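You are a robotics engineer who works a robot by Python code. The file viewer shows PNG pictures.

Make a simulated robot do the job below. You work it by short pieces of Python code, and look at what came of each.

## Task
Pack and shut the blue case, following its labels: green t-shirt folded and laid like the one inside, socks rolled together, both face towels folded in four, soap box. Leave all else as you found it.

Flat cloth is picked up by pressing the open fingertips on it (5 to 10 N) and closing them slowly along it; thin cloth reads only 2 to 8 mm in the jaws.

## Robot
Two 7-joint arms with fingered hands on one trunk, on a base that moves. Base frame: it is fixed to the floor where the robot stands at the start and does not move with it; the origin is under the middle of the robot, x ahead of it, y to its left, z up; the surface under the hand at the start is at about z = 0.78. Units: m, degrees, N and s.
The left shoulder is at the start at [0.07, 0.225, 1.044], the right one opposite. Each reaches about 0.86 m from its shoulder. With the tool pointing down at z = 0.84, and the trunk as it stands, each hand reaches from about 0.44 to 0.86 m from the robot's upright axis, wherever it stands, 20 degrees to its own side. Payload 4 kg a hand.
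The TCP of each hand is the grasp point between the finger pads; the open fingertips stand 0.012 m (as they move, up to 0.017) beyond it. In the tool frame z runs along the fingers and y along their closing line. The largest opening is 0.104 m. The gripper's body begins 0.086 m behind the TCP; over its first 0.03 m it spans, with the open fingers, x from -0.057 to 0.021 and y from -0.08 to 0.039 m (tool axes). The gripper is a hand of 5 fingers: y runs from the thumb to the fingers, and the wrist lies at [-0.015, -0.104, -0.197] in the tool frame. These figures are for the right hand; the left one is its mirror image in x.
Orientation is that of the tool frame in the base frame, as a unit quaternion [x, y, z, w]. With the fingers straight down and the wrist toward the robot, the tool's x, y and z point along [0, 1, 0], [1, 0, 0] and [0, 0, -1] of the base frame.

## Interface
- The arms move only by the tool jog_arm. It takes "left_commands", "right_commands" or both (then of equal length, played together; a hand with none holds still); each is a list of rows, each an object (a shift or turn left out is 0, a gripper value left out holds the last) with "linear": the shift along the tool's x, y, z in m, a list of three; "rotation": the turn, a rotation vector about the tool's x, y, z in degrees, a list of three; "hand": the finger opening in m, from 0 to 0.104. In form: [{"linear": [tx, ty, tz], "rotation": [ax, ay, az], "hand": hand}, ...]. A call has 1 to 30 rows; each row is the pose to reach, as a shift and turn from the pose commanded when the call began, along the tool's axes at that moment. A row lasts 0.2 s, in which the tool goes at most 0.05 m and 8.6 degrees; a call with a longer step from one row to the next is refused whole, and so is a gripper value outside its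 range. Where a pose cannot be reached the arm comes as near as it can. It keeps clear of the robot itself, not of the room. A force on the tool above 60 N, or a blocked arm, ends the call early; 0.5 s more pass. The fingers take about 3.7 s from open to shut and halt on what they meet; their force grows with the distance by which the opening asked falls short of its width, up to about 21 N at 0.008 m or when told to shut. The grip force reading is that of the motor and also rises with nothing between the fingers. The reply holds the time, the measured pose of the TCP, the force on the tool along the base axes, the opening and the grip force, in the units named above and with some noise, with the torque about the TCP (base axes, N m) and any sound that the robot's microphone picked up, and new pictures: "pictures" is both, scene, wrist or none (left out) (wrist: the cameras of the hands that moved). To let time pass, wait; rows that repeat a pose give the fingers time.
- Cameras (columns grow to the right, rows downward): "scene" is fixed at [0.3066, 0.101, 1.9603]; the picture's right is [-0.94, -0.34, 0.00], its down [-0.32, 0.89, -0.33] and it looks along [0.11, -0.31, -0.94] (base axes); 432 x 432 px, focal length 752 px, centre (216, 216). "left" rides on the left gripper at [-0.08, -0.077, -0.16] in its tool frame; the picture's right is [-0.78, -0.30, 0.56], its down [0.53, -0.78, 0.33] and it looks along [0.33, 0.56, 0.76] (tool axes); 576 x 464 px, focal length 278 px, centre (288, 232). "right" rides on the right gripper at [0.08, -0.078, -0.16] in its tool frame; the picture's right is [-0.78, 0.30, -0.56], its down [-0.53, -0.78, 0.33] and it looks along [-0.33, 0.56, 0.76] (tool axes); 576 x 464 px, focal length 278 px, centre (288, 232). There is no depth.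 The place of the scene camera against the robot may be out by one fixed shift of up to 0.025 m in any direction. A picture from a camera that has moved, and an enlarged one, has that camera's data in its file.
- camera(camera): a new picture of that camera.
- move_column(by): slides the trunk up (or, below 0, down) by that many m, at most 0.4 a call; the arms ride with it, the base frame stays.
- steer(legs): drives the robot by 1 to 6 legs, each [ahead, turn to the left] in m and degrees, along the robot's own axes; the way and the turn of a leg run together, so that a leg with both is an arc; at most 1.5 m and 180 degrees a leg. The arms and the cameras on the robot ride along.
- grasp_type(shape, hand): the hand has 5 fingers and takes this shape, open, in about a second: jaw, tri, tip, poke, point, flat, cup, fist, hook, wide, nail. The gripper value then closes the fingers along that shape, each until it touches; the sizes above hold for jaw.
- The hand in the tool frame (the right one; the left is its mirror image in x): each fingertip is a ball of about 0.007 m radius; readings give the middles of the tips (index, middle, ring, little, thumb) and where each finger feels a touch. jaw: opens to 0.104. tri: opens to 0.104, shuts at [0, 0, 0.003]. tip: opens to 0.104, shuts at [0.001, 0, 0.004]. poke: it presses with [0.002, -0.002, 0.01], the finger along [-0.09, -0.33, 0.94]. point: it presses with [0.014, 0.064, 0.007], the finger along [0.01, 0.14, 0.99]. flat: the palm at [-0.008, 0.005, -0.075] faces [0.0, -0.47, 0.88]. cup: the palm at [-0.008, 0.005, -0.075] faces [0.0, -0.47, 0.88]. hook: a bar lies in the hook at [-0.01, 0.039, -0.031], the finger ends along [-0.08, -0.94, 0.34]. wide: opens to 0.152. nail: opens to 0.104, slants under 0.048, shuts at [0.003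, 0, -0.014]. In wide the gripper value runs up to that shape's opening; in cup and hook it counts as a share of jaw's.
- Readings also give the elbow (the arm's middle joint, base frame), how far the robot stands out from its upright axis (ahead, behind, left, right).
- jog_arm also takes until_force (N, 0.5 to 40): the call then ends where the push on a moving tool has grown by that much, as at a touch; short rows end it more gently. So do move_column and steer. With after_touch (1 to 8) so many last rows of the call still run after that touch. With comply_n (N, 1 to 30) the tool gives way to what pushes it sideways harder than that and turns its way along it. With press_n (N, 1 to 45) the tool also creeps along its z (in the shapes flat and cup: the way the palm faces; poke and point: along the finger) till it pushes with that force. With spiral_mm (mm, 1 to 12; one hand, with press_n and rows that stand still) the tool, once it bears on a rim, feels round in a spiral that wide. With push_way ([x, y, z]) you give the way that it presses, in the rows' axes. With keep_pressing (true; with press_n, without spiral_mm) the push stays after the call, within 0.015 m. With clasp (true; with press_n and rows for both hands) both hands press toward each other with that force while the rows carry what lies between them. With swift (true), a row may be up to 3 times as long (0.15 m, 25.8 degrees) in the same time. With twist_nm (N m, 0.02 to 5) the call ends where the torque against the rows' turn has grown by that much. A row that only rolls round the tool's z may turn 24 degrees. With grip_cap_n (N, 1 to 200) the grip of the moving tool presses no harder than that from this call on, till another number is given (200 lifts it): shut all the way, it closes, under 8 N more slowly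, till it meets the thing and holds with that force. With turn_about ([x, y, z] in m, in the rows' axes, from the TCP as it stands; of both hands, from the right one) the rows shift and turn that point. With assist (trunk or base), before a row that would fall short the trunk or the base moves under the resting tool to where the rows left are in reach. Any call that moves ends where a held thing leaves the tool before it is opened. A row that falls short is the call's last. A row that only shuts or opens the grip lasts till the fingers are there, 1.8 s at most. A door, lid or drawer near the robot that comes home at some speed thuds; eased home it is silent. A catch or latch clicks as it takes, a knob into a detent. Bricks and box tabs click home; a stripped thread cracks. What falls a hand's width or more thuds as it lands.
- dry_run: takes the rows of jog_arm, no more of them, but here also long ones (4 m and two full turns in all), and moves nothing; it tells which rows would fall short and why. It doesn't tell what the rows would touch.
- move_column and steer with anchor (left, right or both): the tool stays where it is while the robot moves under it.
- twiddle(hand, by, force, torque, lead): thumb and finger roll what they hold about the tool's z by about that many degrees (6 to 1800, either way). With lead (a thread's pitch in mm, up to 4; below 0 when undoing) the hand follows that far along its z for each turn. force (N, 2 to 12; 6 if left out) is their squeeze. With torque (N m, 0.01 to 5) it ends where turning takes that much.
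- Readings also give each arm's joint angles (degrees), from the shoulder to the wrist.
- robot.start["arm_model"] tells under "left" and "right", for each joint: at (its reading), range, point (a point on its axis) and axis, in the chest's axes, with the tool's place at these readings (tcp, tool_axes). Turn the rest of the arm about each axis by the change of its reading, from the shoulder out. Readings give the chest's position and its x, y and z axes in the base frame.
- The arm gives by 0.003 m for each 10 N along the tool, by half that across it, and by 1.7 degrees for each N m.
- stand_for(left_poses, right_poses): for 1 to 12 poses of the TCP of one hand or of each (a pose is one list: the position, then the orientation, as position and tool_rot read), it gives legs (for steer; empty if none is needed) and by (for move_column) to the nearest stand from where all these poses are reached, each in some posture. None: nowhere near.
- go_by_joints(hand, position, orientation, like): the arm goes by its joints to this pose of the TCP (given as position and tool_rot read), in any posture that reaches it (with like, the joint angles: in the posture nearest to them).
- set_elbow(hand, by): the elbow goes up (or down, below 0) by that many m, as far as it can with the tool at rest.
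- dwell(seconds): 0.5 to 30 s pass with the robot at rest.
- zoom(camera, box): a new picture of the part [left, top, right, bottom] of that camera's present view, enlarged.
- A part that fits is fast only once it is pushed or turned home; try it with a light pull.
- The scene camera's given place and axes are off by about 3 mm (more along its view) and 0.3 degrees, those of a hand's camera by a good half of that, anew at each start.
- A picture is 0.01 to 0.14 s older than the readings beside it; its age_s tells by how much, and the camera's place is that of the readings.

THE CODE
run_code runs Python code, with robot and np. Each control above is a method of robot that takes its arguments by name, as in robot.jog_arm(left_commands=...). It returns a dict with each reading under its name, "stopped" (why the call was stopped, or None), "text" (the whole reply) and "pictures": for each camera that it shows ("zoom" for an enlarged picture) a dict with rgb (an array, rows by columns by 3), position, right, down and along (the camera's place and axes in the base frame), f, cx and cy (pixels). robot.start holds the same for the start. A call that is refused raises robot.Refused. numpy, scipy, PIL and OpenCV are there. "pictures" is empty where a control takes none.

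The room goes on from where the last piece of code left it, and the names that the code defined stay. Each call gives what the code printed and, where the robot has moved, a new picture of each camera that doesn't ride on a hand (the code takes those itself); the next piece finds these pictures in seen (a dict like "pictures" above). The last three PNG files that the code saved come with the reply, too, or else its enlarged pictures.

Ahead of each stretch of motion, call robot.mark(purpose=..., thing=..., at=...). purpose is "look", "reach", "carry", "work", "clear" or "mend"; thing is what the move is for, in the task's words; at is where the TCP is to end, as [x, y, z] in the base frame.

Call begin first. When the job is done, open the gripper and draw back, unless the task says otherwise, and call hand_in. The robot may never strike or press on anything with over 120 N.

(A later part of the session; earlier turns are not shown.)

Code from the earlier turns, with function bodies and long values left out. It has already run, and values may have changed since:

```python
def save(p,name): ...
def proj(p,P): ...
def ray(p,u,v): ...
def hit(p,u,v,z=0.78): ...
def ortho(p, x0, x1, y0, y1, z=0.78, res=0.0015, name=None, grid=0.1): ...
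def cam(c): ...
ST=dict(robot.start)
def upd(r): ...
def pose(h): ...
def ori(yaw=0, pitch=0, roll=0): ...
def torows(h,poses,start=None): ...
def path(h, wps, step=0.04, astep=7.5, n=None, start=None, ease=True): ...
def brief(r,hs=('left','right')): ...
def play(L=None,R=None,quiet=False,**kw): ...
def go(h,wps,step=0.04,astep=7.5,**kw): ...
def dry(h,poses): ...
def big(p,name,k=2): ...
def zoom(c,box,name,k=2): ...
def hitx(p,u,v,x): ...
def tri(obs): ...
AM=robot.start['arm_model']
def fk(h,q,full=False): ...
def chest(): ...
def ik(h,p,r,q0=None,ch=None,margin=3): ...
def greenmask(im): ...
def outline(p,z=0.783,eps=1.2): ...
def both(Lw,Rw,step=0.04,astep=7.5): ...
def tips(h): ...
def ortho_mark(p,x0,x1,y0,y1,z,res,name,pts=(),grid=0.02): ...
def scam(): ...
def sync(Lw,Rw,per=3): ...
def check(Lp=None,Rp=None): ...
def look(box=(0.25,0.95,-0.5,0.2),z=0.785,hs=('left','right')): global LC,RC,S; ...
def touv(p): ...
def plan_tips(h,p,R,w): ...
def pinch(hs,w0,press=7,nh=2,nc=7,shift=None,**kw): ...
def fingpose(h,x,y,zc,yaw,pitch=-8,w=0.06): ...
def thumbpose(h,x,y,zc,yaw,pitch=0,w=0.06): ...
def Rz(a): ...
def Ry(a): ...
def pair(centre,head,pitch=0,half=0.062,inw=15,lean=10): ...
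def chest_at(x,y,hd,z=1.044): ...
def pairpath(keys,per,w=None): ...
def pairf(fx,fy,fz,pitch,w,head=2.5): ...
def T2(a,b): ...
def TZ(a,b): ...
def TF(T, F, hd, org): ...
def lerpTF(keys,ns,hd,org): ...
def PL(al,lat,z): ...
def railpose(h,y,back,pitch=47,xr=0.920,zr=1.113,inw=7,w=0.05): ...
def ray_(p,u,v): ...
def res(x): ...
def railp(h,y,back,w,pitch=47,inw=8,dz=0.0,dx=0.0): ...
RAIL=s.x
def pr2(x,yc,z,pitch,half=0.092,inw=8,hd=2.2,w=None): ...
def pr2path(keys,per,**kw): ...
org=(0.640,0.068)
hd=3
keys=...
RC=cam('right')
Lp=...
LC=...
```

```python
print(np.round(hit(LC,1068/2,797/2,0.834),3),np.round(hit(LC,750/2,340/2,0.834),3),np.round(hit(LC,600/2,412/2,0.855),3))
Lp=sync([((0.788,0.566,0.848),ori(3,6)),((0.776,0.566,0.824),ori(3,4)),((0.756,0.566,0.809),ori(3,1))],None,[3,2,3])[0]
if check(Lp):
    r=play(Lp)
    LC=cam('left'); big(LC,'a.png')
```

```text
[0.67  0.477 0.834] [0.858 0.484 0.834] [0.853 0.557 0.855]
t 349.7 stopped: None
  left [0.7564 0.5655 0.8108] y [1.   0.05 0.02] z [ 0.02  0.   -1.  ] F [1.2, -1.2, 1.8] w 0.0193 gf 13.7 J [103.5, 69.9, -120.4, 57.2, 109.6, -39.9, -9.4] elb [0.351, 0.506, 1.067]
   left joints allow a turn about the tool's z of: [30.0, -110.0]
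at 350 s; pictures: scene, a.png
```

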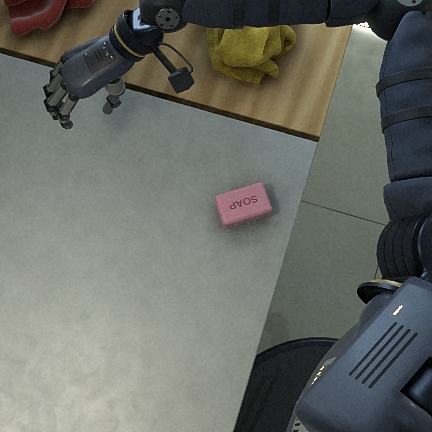

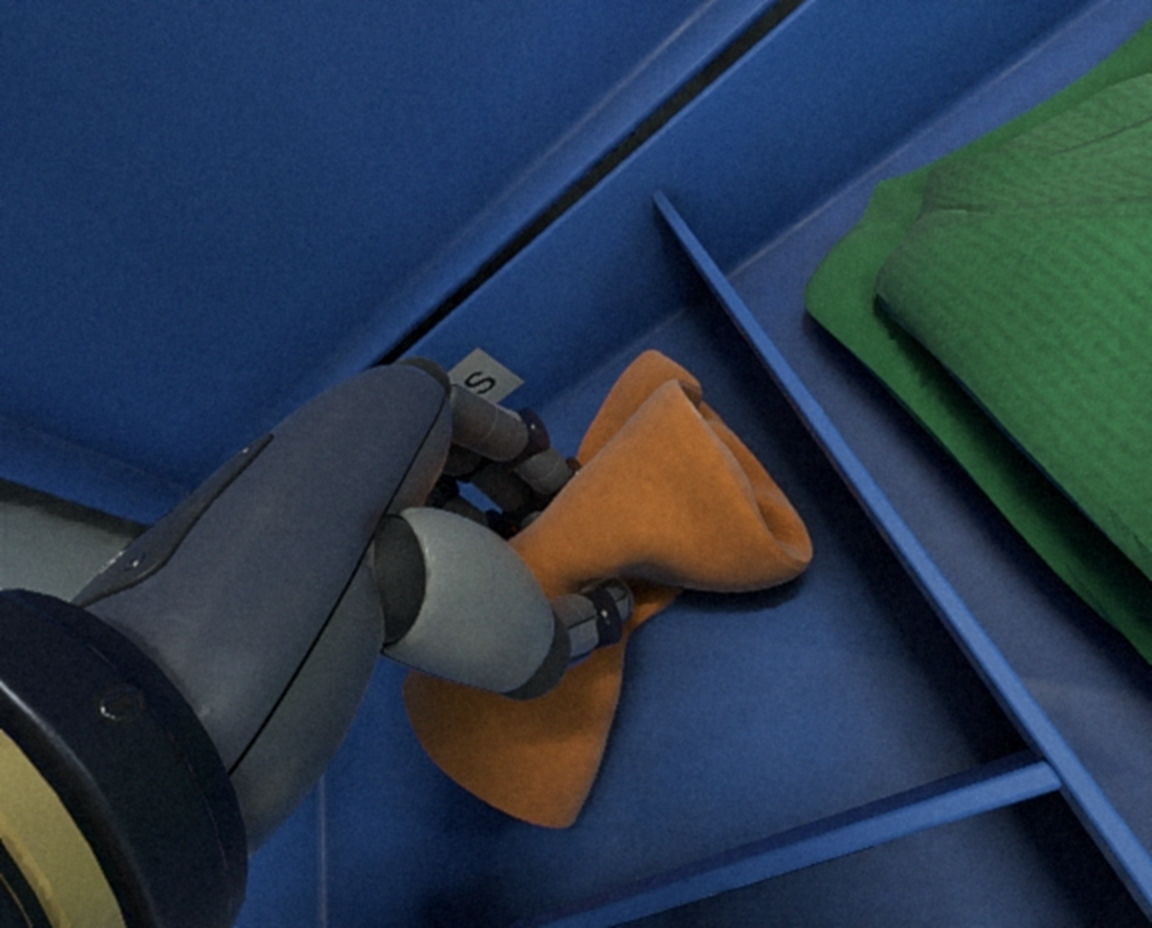

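```python
ws=np.r_[0.019,np.linspace(0.024,0.082,11),0.082]
rows=[{'linear':[-0.006*min(1,i/8),0,0],'hand':round(float(w),4)} for i,w in enumerate(ws)]
r=upd(robot.jog_arm(left_commands=rows,press_n=3.5)); brief(r,['left'])
LC=cam('left'); big(LC,'a.png')
```

```text
t 354.0 stopped: None
  left [0.7558 0.5599 0.8076] y [1.   0.06 0.02] z [ 0.02  0.   -1.  ] F [-1.3, -0.4, 2.8] w 0.0833 gf 6.0 J [103.5, 70.3, -120.7, 58.8, 108.0, -39.1, -7.4] elb [0.349, 0.507, 1.066]
   left joints allow a turn about the tool's z of: [30.0, -110.0]
at 354 s; pictures: scene, a.png
```

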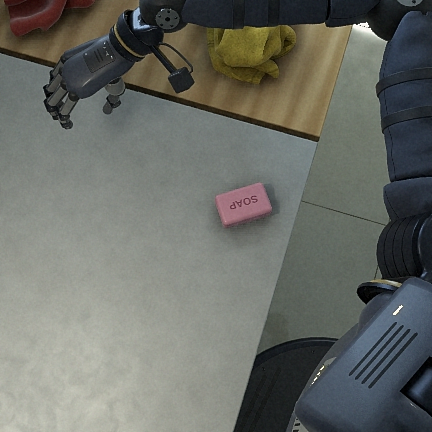

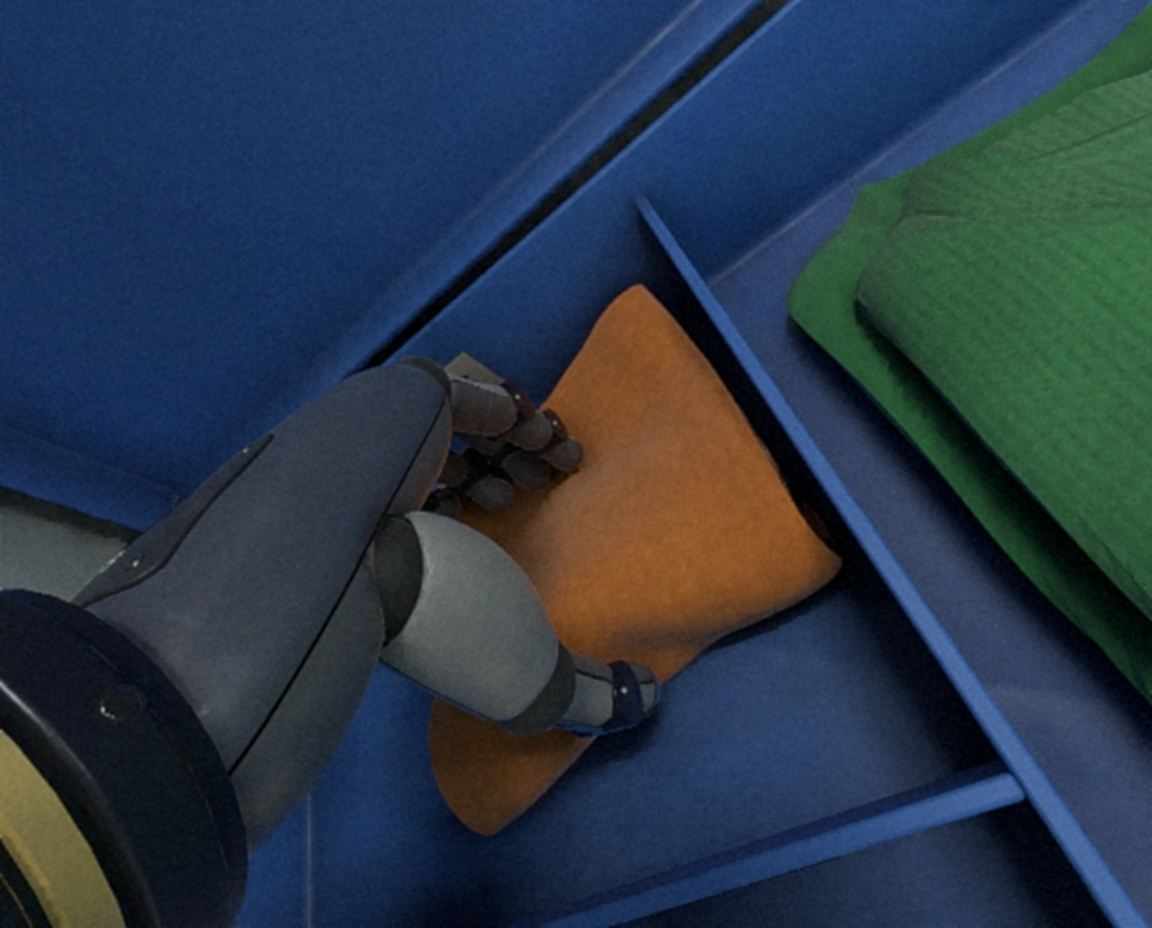

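```python
robot.mark(purpose='clear',thing='orange face towel',at=[0.735,0.57,0.92])
Lp=sync([((0.755,0.561,0.85),ori(3,2),0.083),((0.735,0.575,0.925),ori(3,4),0.07)],None,[2,3])[0]
r=play(Lp)
LC=cam('left'); big(LC,'a.png'); ortho(LC,0.65,0.88,0.46,0.75,z=0.80,res=0.0003,name='b.png',grid=0.02)
```

```text
t 355.8 stopped: None
  left [0.7354 0.5756 0.9232] y [1.   0.05 0.06] z [ 0.06  0.   -1.  ] F [-0.8, -0.9, -0.5] w 0.0712 gf 0.1 J [117.1, 75.8, -113.8, 62.7, 98.6, -54.8, -6.4] elb [0.315, 0.521, 1.084]
   left joints allow a turn about the tool's z of: [40.0, -120.0]
at 356 s; pictures: scene, a.png, b.png
```

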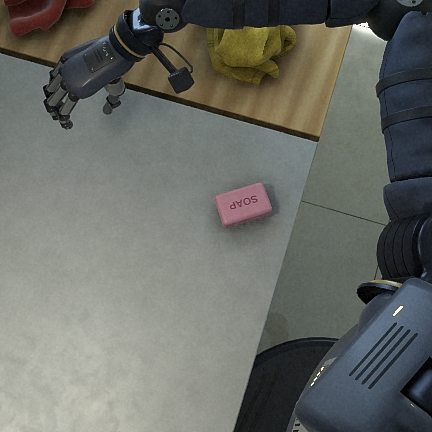

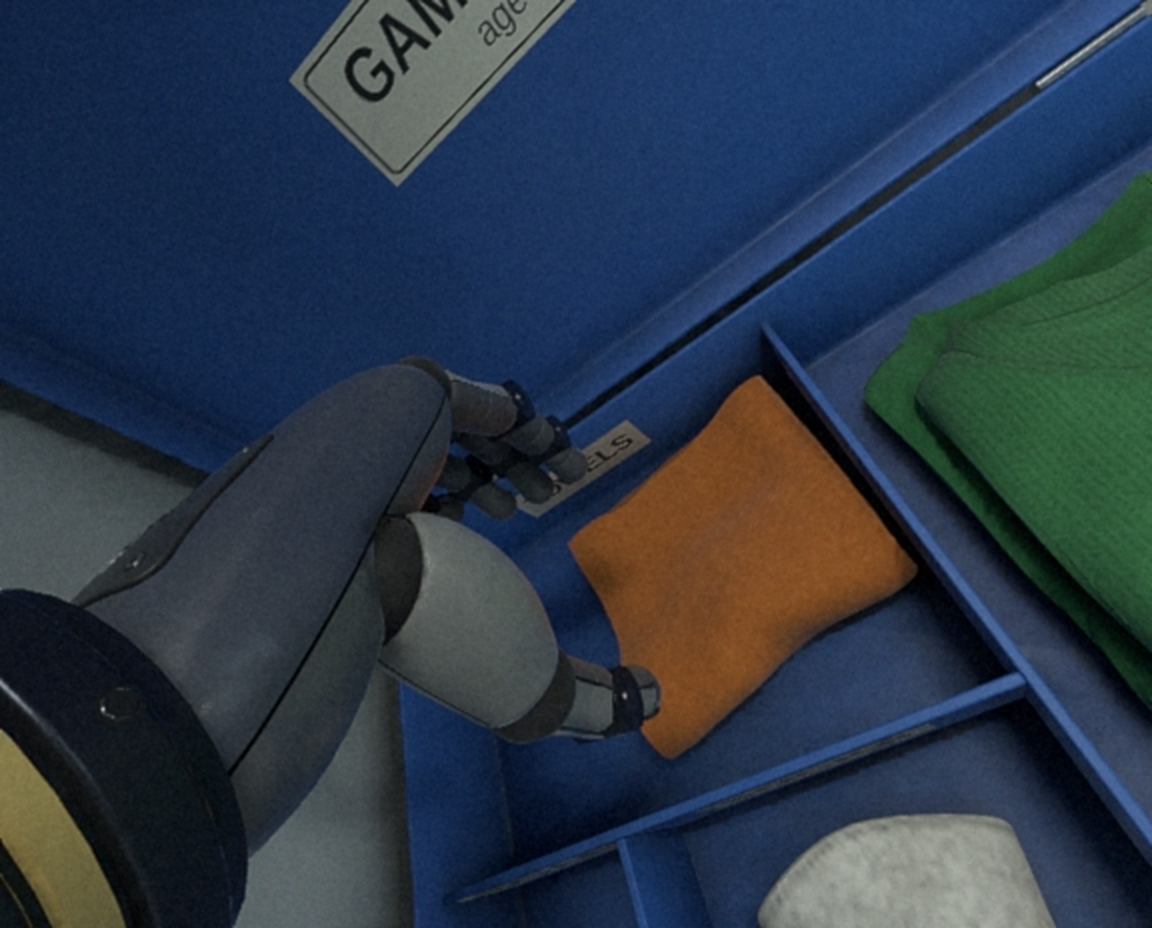

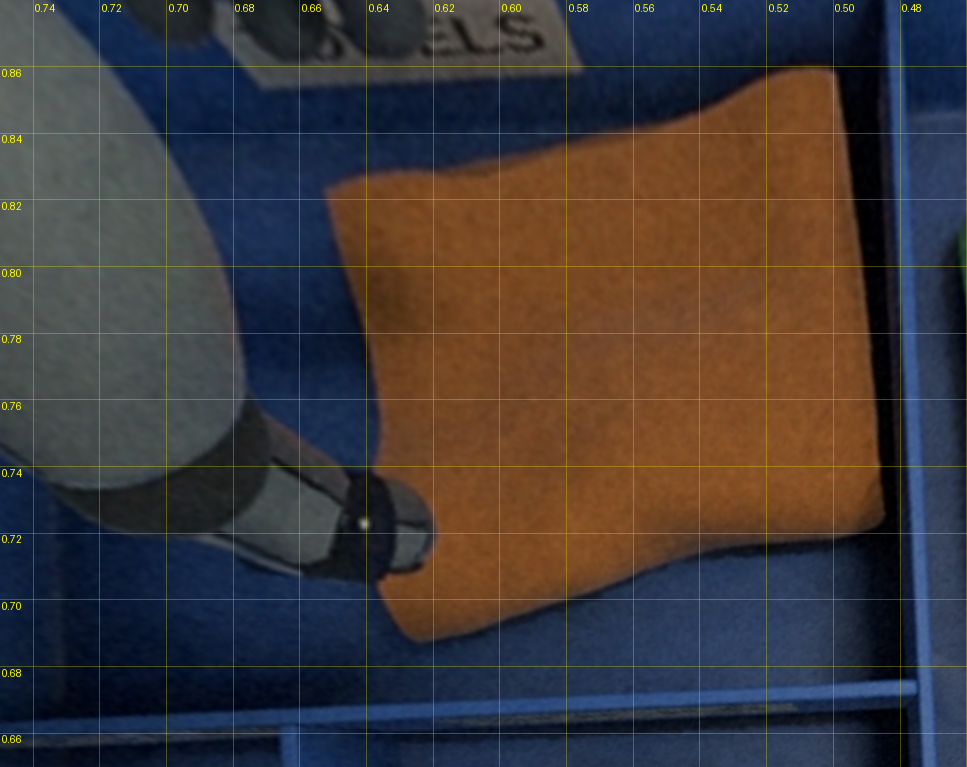

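```python
look(box=(0.25,0.8,-0.55,0.2))
print(ST.keys())
for h in('left','right'): print(h,pose(h)[0],ST[h+'_joint angles'],ST[h+'_elbow'])
print(AM['left']['range'],AM['right']['range'])
```

```text
dict_keys(['stopped', 'text', 't', 'left_position', 'left_tool_rot', 'left_force', 'left_torque', 'left_grip_width', 'left_finger_force', 'left_shape', 'left_fingertips', 'left_joint angles', 'left_elbow', 'right_position', 'right_tool_rot', 'right_force', 'right_torque', 'right_grip_width', 'right_finger_force', 'right_shape', 'right_fingertips', 'right_joint angles', 'right_elbow', 'trunk travel left (down, up)', 'robot x, y, heading', 'stands out', 'chest position', 'chest axes', 'pictures', 'arm_model', "left joints allow a turn about the tool's z of", "right joints allow a turn about the tool's z of", 'left_mean force', 'right_mean force', 'stopped in row 3 (right hand)', 'right_touch'])
left [0.7354 0.5756 0.9232] [117.1, 75.8, -113.8, 62.7, 98.6, -54.8, -6.4] [0.315, 0.521, 1.084]
right [ 0.6611 -0.2997  0.9484] [112.5, 61.0, -108.5, 93.1, 123.9, -44.5, -30.4] [0.277, -0.525, 1.108]
[[-66.0, 170.0], [-23.0, 147.0], [-147.0, 147.0], [2.0, 144.0], [-164.0, 164.0], [-115.0, 115.0], [-172.0, 172.0]] [[-66.0, 170.0], [-23.0, 147.0], [-147.0, 147.0], [2.0, 144.0], [-164.0, 164.0], [-115.0, 115.0], [-172.0, 172.0]]
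at 356 s; pictures: a.png, b.png, c.png
```

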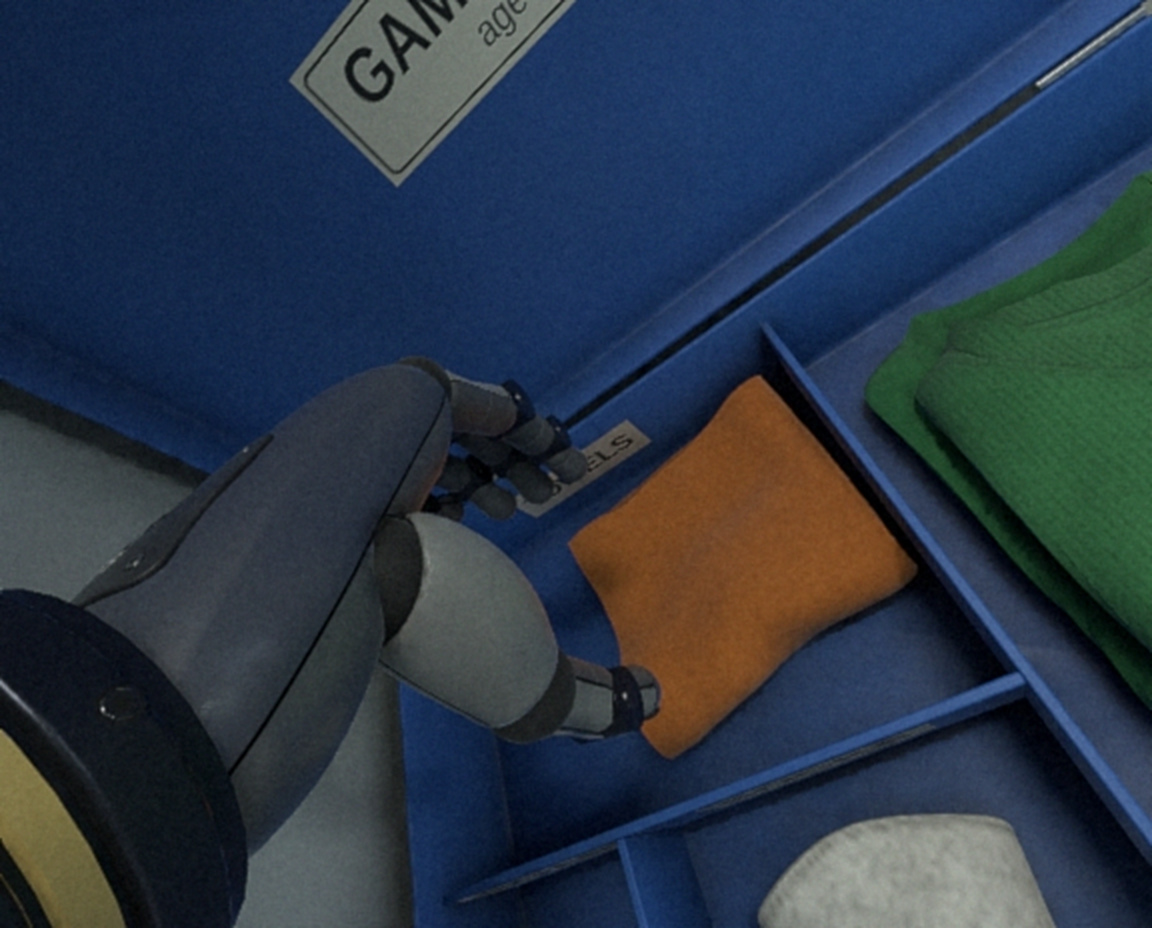

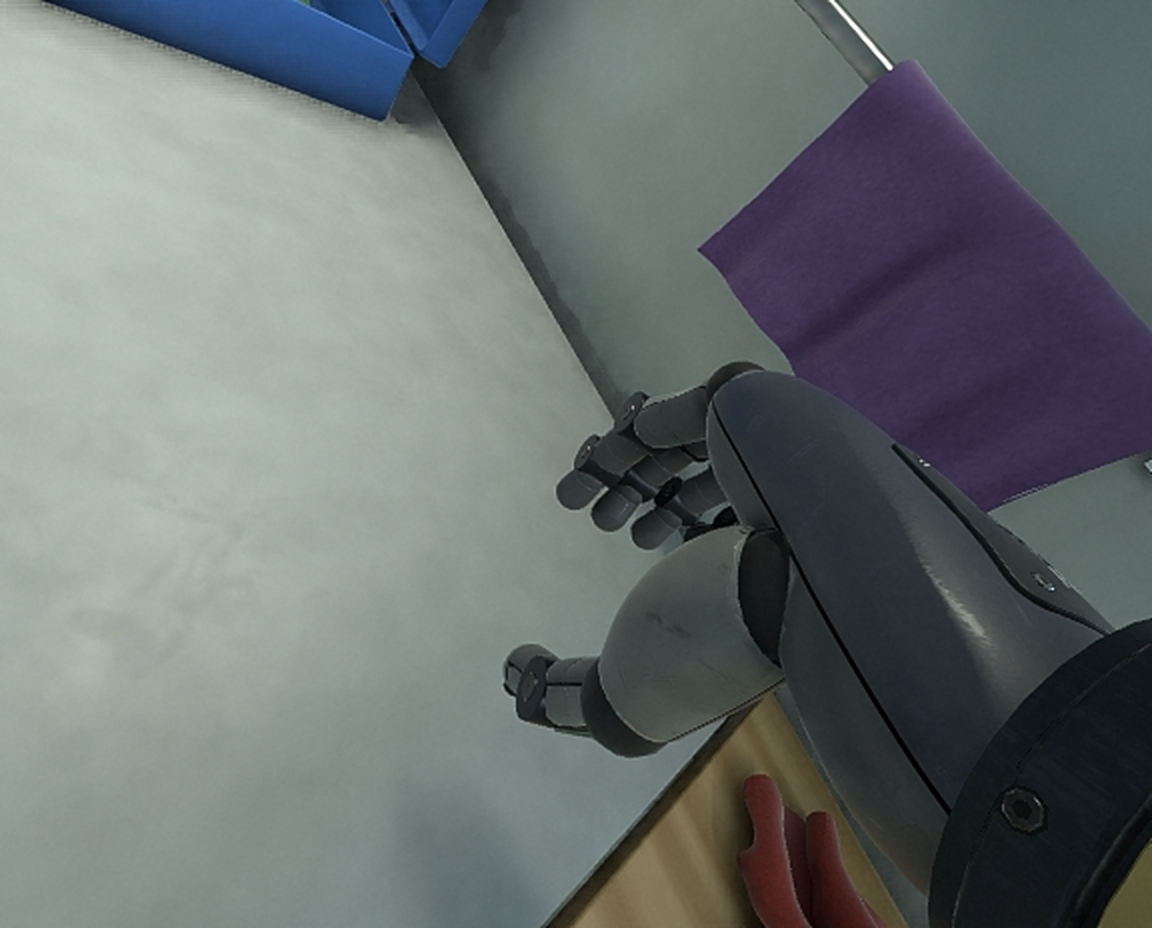

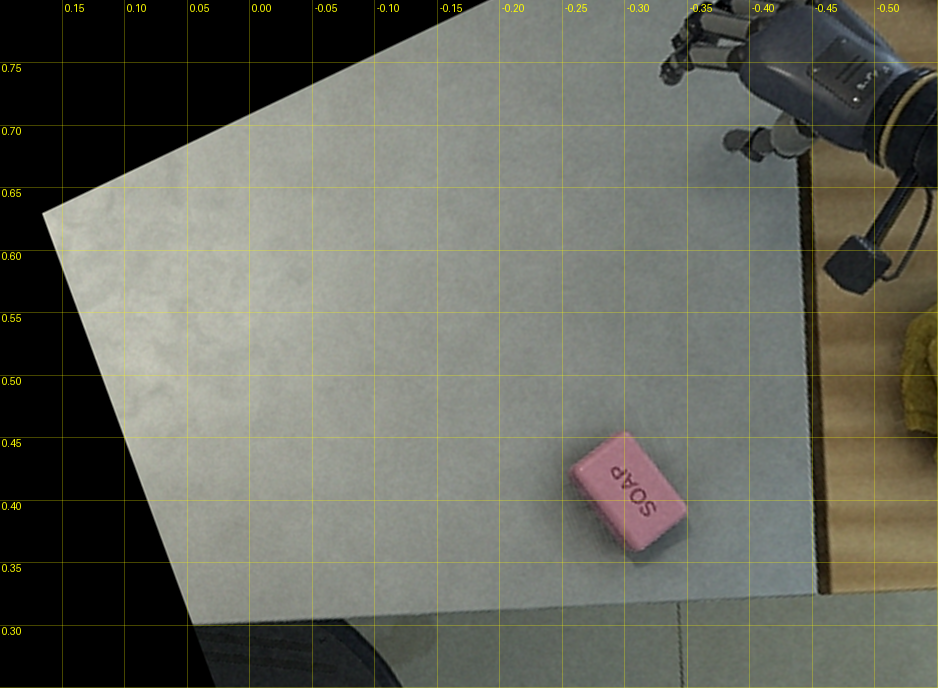

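```python
def rep(h,p,R,q0=None,tag=''):
    q,e,ea,el=ik(h,p,R,q0); print(tag,h,np.round(p,3),np.round(q),'err',round(e,1),round(ea,1),'elb',np.round(el,2)); return q
ql=[70,50,-55,48,95,-41,-24]; qr=[70,50,-55,48,95,-41,-24]
for pt in(60,68):
    for b in(0.12,-0.003):
        a=railp('left',-0.148,b,0.046,pitch=pt,inw=10); rep('left',a[0],a[1],ql,f'p{pt} b{b}')
        a=railp('right',-0.333,b,0.046,pitch=pt,inw=8); rep('right',a[0],a[1],qr,f'p{pt} b{b}')
for k in[(0.86,-0.24,1.16,60),(0.77,-0.22,1.18,45),(0.62,-0.12,1.08,15),(0.56,-0.05,0.97,0),(0.70,-0.05,0.802,-18)]:
    l,r_=pr2(*k); ql=rep('left',*l,ql); qr=rep('right',*r_,qr)
print()
for y,z in[(-0.05,0.795),(-0.08,0.95),(0.08,0.805)]:
    ql=rep('left',np.array([0.665,y,z]),ori(-88.5,0),ql); qr=rep('right',np.array([0.573,y,z]),ori(91.5,0),qr)
print('soap'); rep('left',np.array([0.405,-0.302,0.797]),ori(-50,0),ql)
# towel left edge on the rail
print(hitx(RC,905/2,62/2,0.915), hitx(RC,698/2,249/2,0.907))
Z=zoom('right',[476,150,576,260],'a.png')
```

```text
p60 b0.12 left [ 0.814 -0.133  1.172] [ 86.   2. -59.  77.  -8. -69.  62.] err 0.0 0.0 elb [0.52 0.17 1.03]
p60 b0.12 right [ 0.822 -0.352  1.172] [ 75.  43. -38.  81.  51. -32.  13.] err 0.0 0.0 elb [ 0.36 -0.47  1.  ]
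p60 b-0.003 left [ 0.92  -0.148  1.111] [ 88.  -6. -66.  45. -14. -46.  75.] err 0.0 0.0 elb [0.51 0.13 1.04]
p60 b-0.003 right [ 0.927 -0.333  1.111] [ 81.  29. -48.  51.  70. -16. -11.] err 0.0 0.0 elb [ 0.42 -0.41  1.01]
p68 b0.12 left [ 0.807 -0.132  1.157] [ 77.   1. -56.  82. -23. -65.  63.] err 0.0 0.0 elb [0.51 0.17 0.98]
p68 b0.12 right [ 0.815 -0.353  1.157] [ 61.  36. -21.  85.  47. -28.   4.] err 0.0 0.0 elb [ 0.37 -0.44  0.93]
p68 b-0.003 left [ 0.92  -0.148  1.111] [ 84.  -6. -66.  46. -30. -45.  86.] err 0.0 0.0 elb [0.51 0.13 1.02]
p68 b-0.003 right [ 0.927 -0.333  1.111] [ 77.  29. -48.  52.  90.  -6. -31.] err 0.0 0.0 elb [ 0.42 -0.41  0.99]
 left [ 0.856 -0.148  1.16 ] [ 89.  -3. -63.  63. -10. -62.  67.] err 0.0 0.0 elb [0.51 0.15 1.05]
 right [ 0.864 -0.332  1.16 ] [ 75.  34. -36.  72.  50. -30.   7.] err 0.0 0.0 elb [ 0.4  -0.43  0.99]
 left [ 0.766 -0.128  1.18 ] [ 93.  -0. -56.  79.   8. -86.  55.] err 0.0 0.0 elb [0.52 0.16 1.07]
 right [ 0.774 -0.312  1.18 ] [ 82.  42. -38.  88.  52. -58.  18.] err 0.0 0.0 elb [ 0.37 -0.47  1.03]
 left [ 0.616 -0.028  1.08 ] [  97.   19.  -60.  109.   52. -112.   72.] err 0.0 0.0 elb [0.51 0.27 1.1 ]
 right [ 0.624 -0.212  1.08 ] [ 86.  42. -46. 113.  63. -94.  41.] err 0.0 0.0 elb [ 0.37 -0.47  1.04]
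 left [0.556 0.042 0.97 ] [  87.   32.  -61.  126.   64. -112.   80.] err 0.0 0.0 elb [0.49 0.35 1.04]
 right [ 0.564 -0.142  0.97 ] [  80.   35.  -54.  122.   64. -102.   57.] err 0.0 0.0 elb [ 0.4  -0.44  1.01]
 left [0.696 0.042 0.802] [ 74.  27. -71.  86.  59. -90.  54.] err 0.0 0.0 elb [0.5  0.32 0.97]
 right [ 0.704 -0.142  0.802] [ 73.  20. -66.  75.  59. -87.  32.] err 0.0 0.0 elb [ 0.43 -0.36  0.96]

 left [ 0.665 -0.05   0.795] [ 65.  21. -59.  80.  82. -74. -34.] err 0.0 0.0 elb [0.49 0.29 0.92]
 right [ 0.573 -0.05   0.795] [ 59.  24. -57.  96.  85. -80. -37.] err 0.0 0.0 elb [ 0.4  -0.38  0.9 ]
 left [ 0.665 -0.08   0.95 ] [ 81.  15. -55.  75.  88. -85. -26.] err 0.0 0.0 elb [0.52 0.25 1.01]
 right [ 0.573 -0.08   0.95 ] [ 74.  25. -49.  95.  97. -93. -30.] err 0.0 0.0 elb [ 0.43 -0.38  0.98]
 left [0.665 0.08  0.805] [ 61.  38. -53.  88.  91. -79. -43.] err 0.0 0.0 elb [0.45 0.38 0.93]
 right [0.573 0.08  0.805] [ 64.   6. -64.  86.  79. -76. -28.] err 0.0 0.0 elb [ 0.44 -0.28  0.91]
soap
 left [ 0.405 -0.302  0.797] [ 64. -18. -83.  95.  33. -89.  59.] err 0.0 0.0 elb [0.45 0.07 0.91]
[ 0.915      -0.11785561  1.12237763] [ 0.907      -0.11291288  0.96889945]
at 356 s; pictures: a.png
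```

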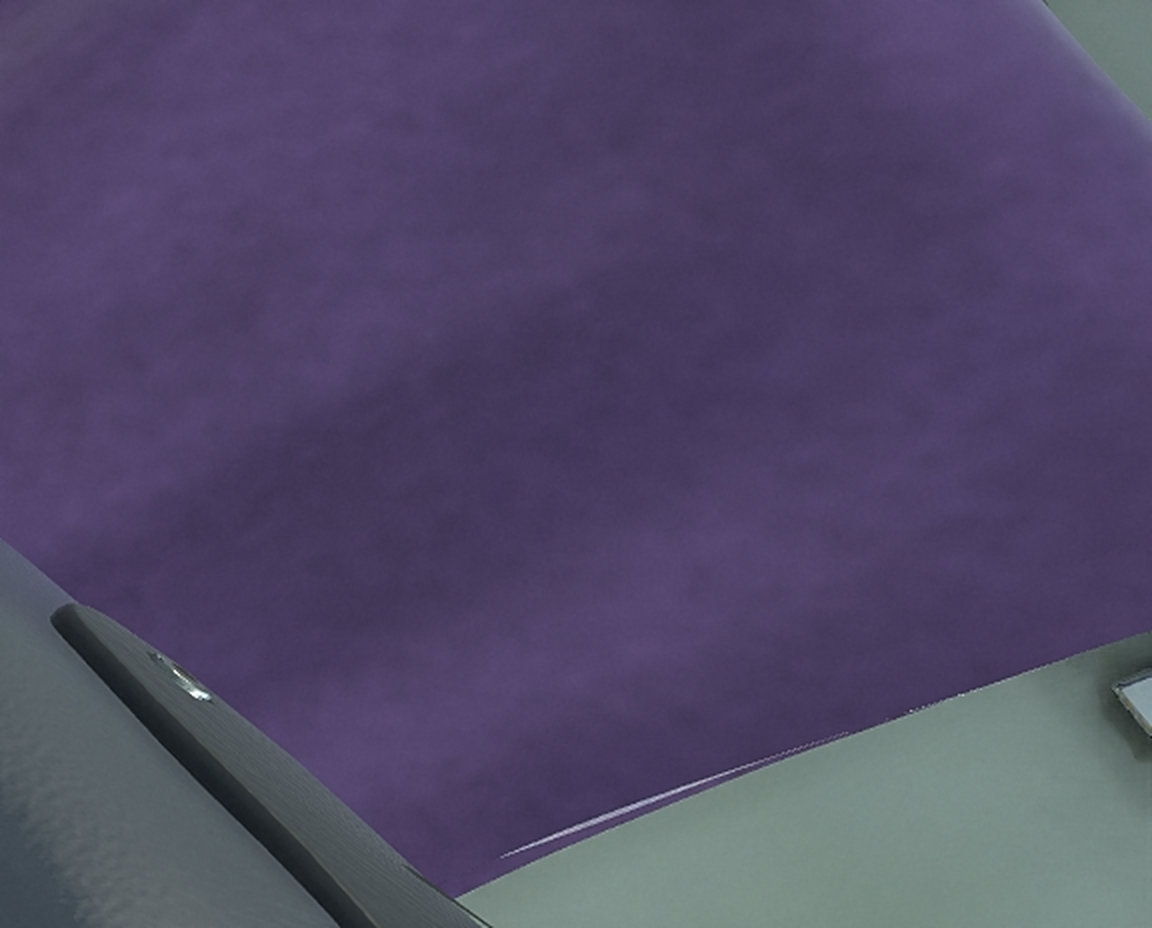

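```python
yl,yr=-0.148,-0.333; PT=68
robot.mark(purpose='reach',thing='purple face towel',at=[0.92,-0.148,1.111])
Lw=[((0.725,0.44,0.99),ori(0,18),0.06),((0.745,0.15,1.08),ori(-5,42),0.05),((0.785,-0.07,1.14),ori(-8,62),0.046),railp('left',yl,0.09,0.046,pitch=PT,inw=9)]
Rw=[((0.68,-0.31,0.99),ori(38,24),0.05),((0.735,-0.335,1.08),ori(24,44),0.046),((0.795,-0.348,1.14),ori(13,62),0.046),railp('right',yr,0.09,0.046,pitch=PT,inw=8)]
Lp,Rp=sync(Lw,Rw,[5,7,6,3])
print(max(np.linalg.norm(Lp[i+1][0]-Lp[i][0]) for i in range(len(Lp)-1)))
if check(Lp,Rp):
    r=play(Lp,Rp)
    LC=cam('left'); RC=cam('right'); big(LC,'a.png'); big(RC,'b.png')
```

```text
0.04644745376221881
t 361.1 stopped: None
  left [ 0.8341 -0.1375  1.1465] y [ 0.37 -0.04  0.93] z [ 0.92 -0.11 -0.38] F [-0.5, -1.0, -1.3] w 0.0459 gf 0.1 J [110.5, 4.4, -106.2, 74.4, 4.4, -68.1, 104.8] elb [0.501, 0.19, 1.157]
  right [ 0.8411 -0.3495  1.146 ] y [0.36 0.07 0.93] z [ 0.91  0.16 -0.37] F [-1.6, 0.4, -0.9] w 0.0469 gf 0.1 J [120.4, 47.0, -125.7, 79.2, 131.2, 24.3, -19.5] elb [0.326, -0.481, 1.157]
   left joints allow a turn about the tool's z of: [140.0, -70.0] | right joints allow a turn about the tool's z of: [20.0, 0.0]
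at 361 s; pictures: scene, a.png, b.png
```

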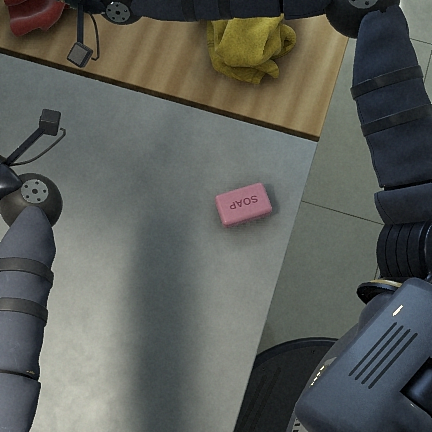

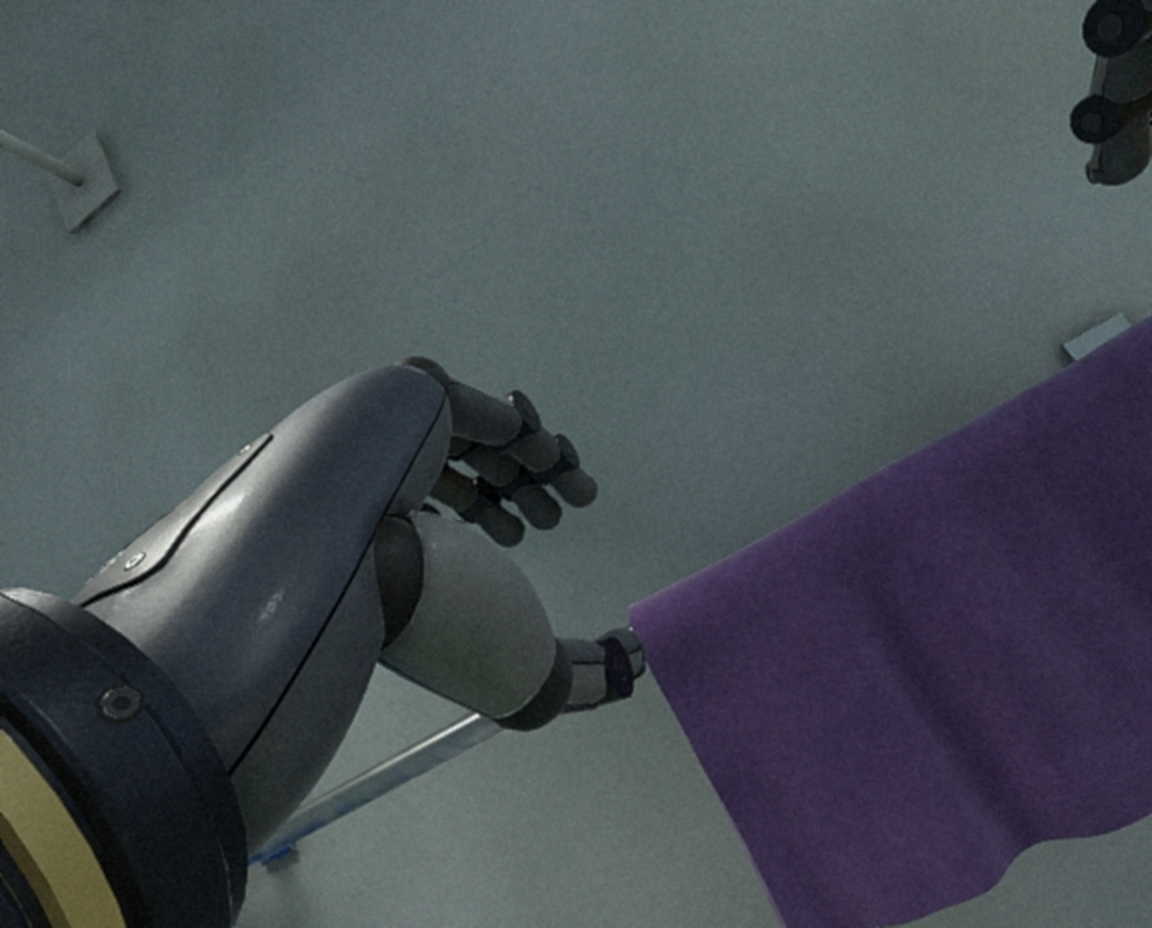

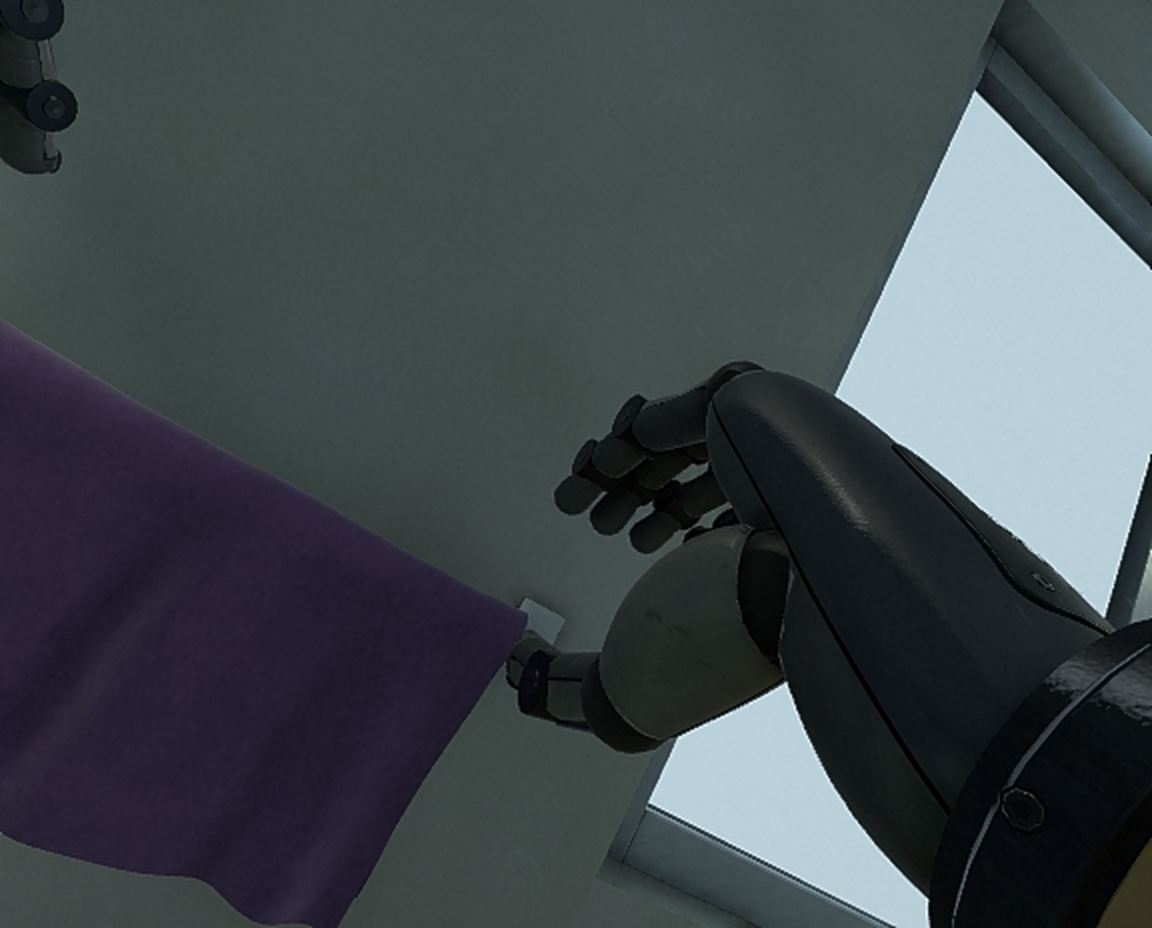

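```python
def raildist(p,u,v,RL=None):
    RL=RAIL if RL is None else RL
    d=ray(p,u,v); a=np.array([RL[1],1,0.]); a/=np.linalg.norm(a); o=np.array([RL[0],0,RL[2]])
    n=np.cross(d,a); n/=np.linalg.norm(n); 
    if n[2]<0:n=-n
    dist=(p['position']-o)@n
    # closest point param
    A=np.array([d,-a]).T; t=np.linalg.lstsq(A,o-p['position'],rcond=None)[0]
    return round(dist,4), np.round(o+a*t[1],4)
for p,u,v in[(LC,630,606),(LC,800,518),(LC,1000,405),(LC,1145,320),(RC,5,323),(RC,200,440),(RC,400,548),(RC,526,613),(LC,400,752),(LC,410,774)]:
    print(u,v,raildist(p,u/2,v/2))
print(RAIL)
ZA=zoom('left',[280,270,400,367],'a.png'); ZB=zoom('right',[210,270,330,367],'b.png')
```

```text
630 606 (np.float64(0.0147), array([ 0.9193, -0.1196,  1.1104]))
800 518 (np.float64(0.0119), array([ 0.9227, -0.2096,  1.1104]))
1000 405 (np.float64(0.0123), array([ 0.9264, -0.3038,  1.1104]))
1145 320 (np.float64(0.0137), array([ 0.9287, -0.3651,  1.1104]))
5 323 (np.float64(0.0117), array([ 0.9192, -0.1184,  1.1104]))
200 440 (np.float64(0.0089), array([ 0.9224, -0.2015,  1.1104]))
400 548 (np.float64(0.0102), array([ 0.9261, -0.2973,  1.1104]))
526 613 (np.float64(0.0125), array([ 0.9287, -0.3656,  1.1104]))
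400 752 (np.float64(0.007), array([0.9135, 0.0305, 1.1104]))
410 774 (np.float64(-0.0052), array([0.9135, 0.0294, 1.1104]))
[ 0.91468012 -0.03846008  1.11035636  0.00760943  0.01310352]
at 361 s; pictures: a.png, b.png
```

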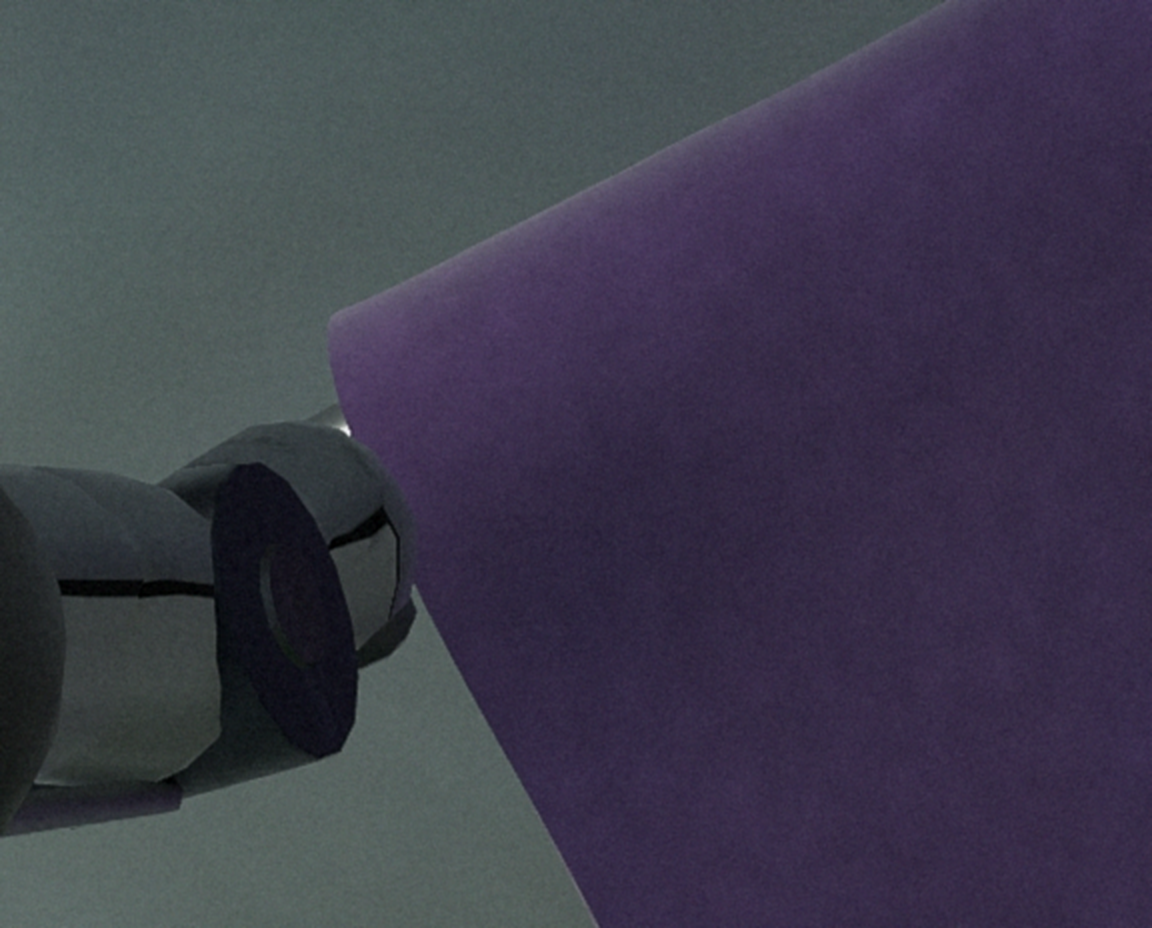

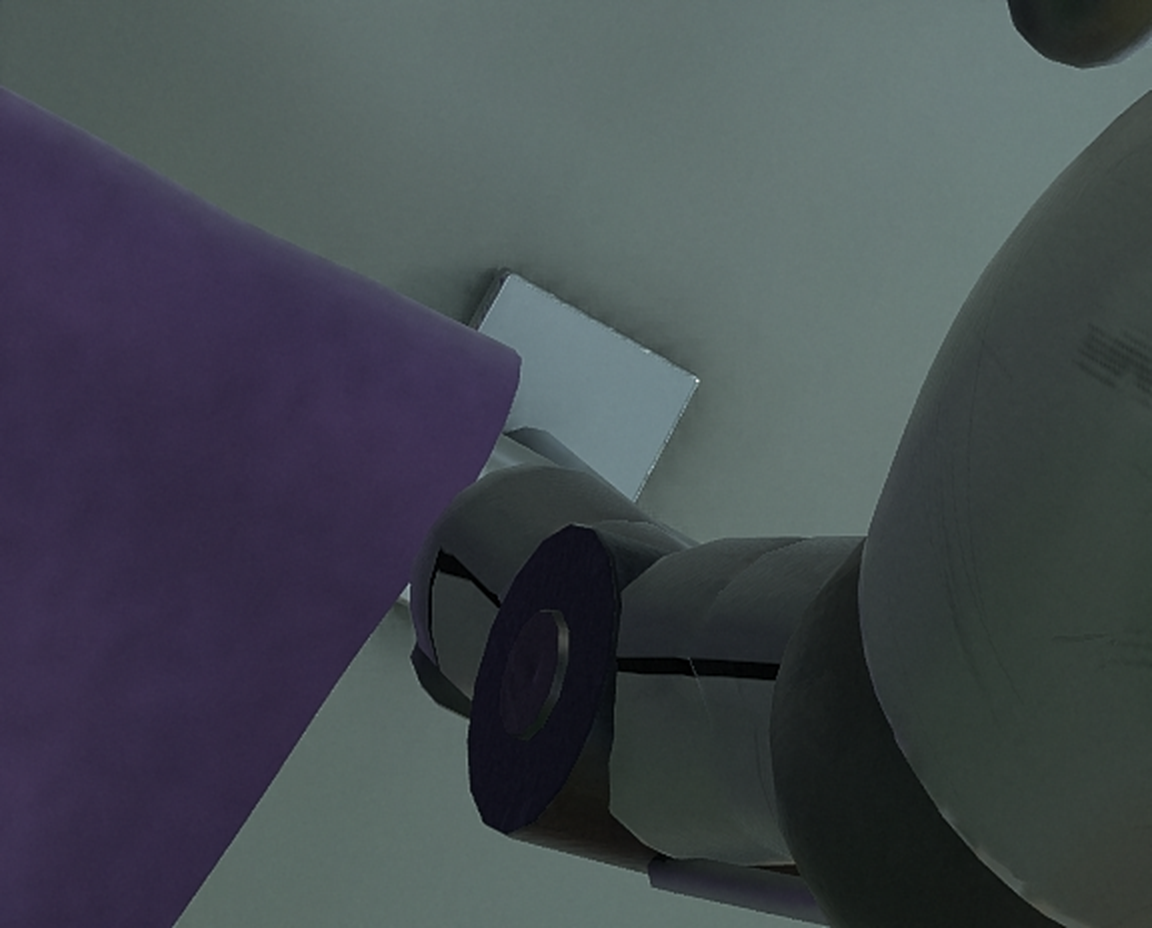

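```python
yl,yr=-0.151,-0.333
rl=lambda b,w: railp('left',yl,b,w,pitch=PT,inw=9)
rr_=lambda b,w: railp('right',yr,b,w,pitch=PT,inw=8)
Lp,Rp=sync([rl(0.035,0.046),rl(-0.003,0.046)],[rr_(0.035,0.046),rr_(-0.003,0.046)],[3,4])
for w in(0.040,0.034,0.028,0.022,0.016,0.012):
    Lp.append(rl(-0.003,w)); Rp.append(rr_(-0.003,w))
if check(Lp,Rp):
    r=play(Lp,Rp,grip_cap_n=8)
    ZA=zoom('left',[230,220,390,349],'a.png'); ZB=zoom('right',[186,220,346,349],'b.png')
    print(np.round(tips('left'),4),np.round(tips('right'),4))
```

```text
t 365.9 stopped: None
  left [ 0.9199 -0.1513  1.1112] y [ 0.37 -0.05  0.93] z [ 0.92 -0.11 -0.37] F [-0.3, -2.8, -1.2] w 0.0213 gf 8.7 J [98.6, -5.6, -100.8, 43.9, -7.3, -50.2, 105.4] elb [0.506, 0.132, 1.092]
  right [ 0.9266 -0.3339  1.111 ] y [0.37 0.07 0.93] z [ 0.91  0.16 -0.37] F [-5.4, -0.6, -1.1] w 0.025 gf 7.7 J [105.8, 32.3, -117.9, 52.4, 110.2, 21.6, 2.3] elb [0.403, -0.42, 1.116]
   left joints allow a turn about the tool's z of: [90.0, -30.0] | right joints allow a turn about the tool's z of: [0.0, 0.0]
[[ 0.9295 -0.1581  1.1252]
 [ 0.9311 -0.141   1.1246]
 [ 0.929  -0.1238  1.1248]
 [ 0.9189 -0.1076  1.1295]
 [ 0.9155 -0.1515  1.0956]] [[ 0.935  -0.3264  1.1274]
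 [ 0.9379 -0.3431  1.1273]
 [ 0.9385 -0.3605  1.127 ]
 [ 0.9303 -0.3768  1.1312]
 [ 0.9222 -0.3336  1.097 ]]
at 366 s; pictures: scene, a.png, b.png
```

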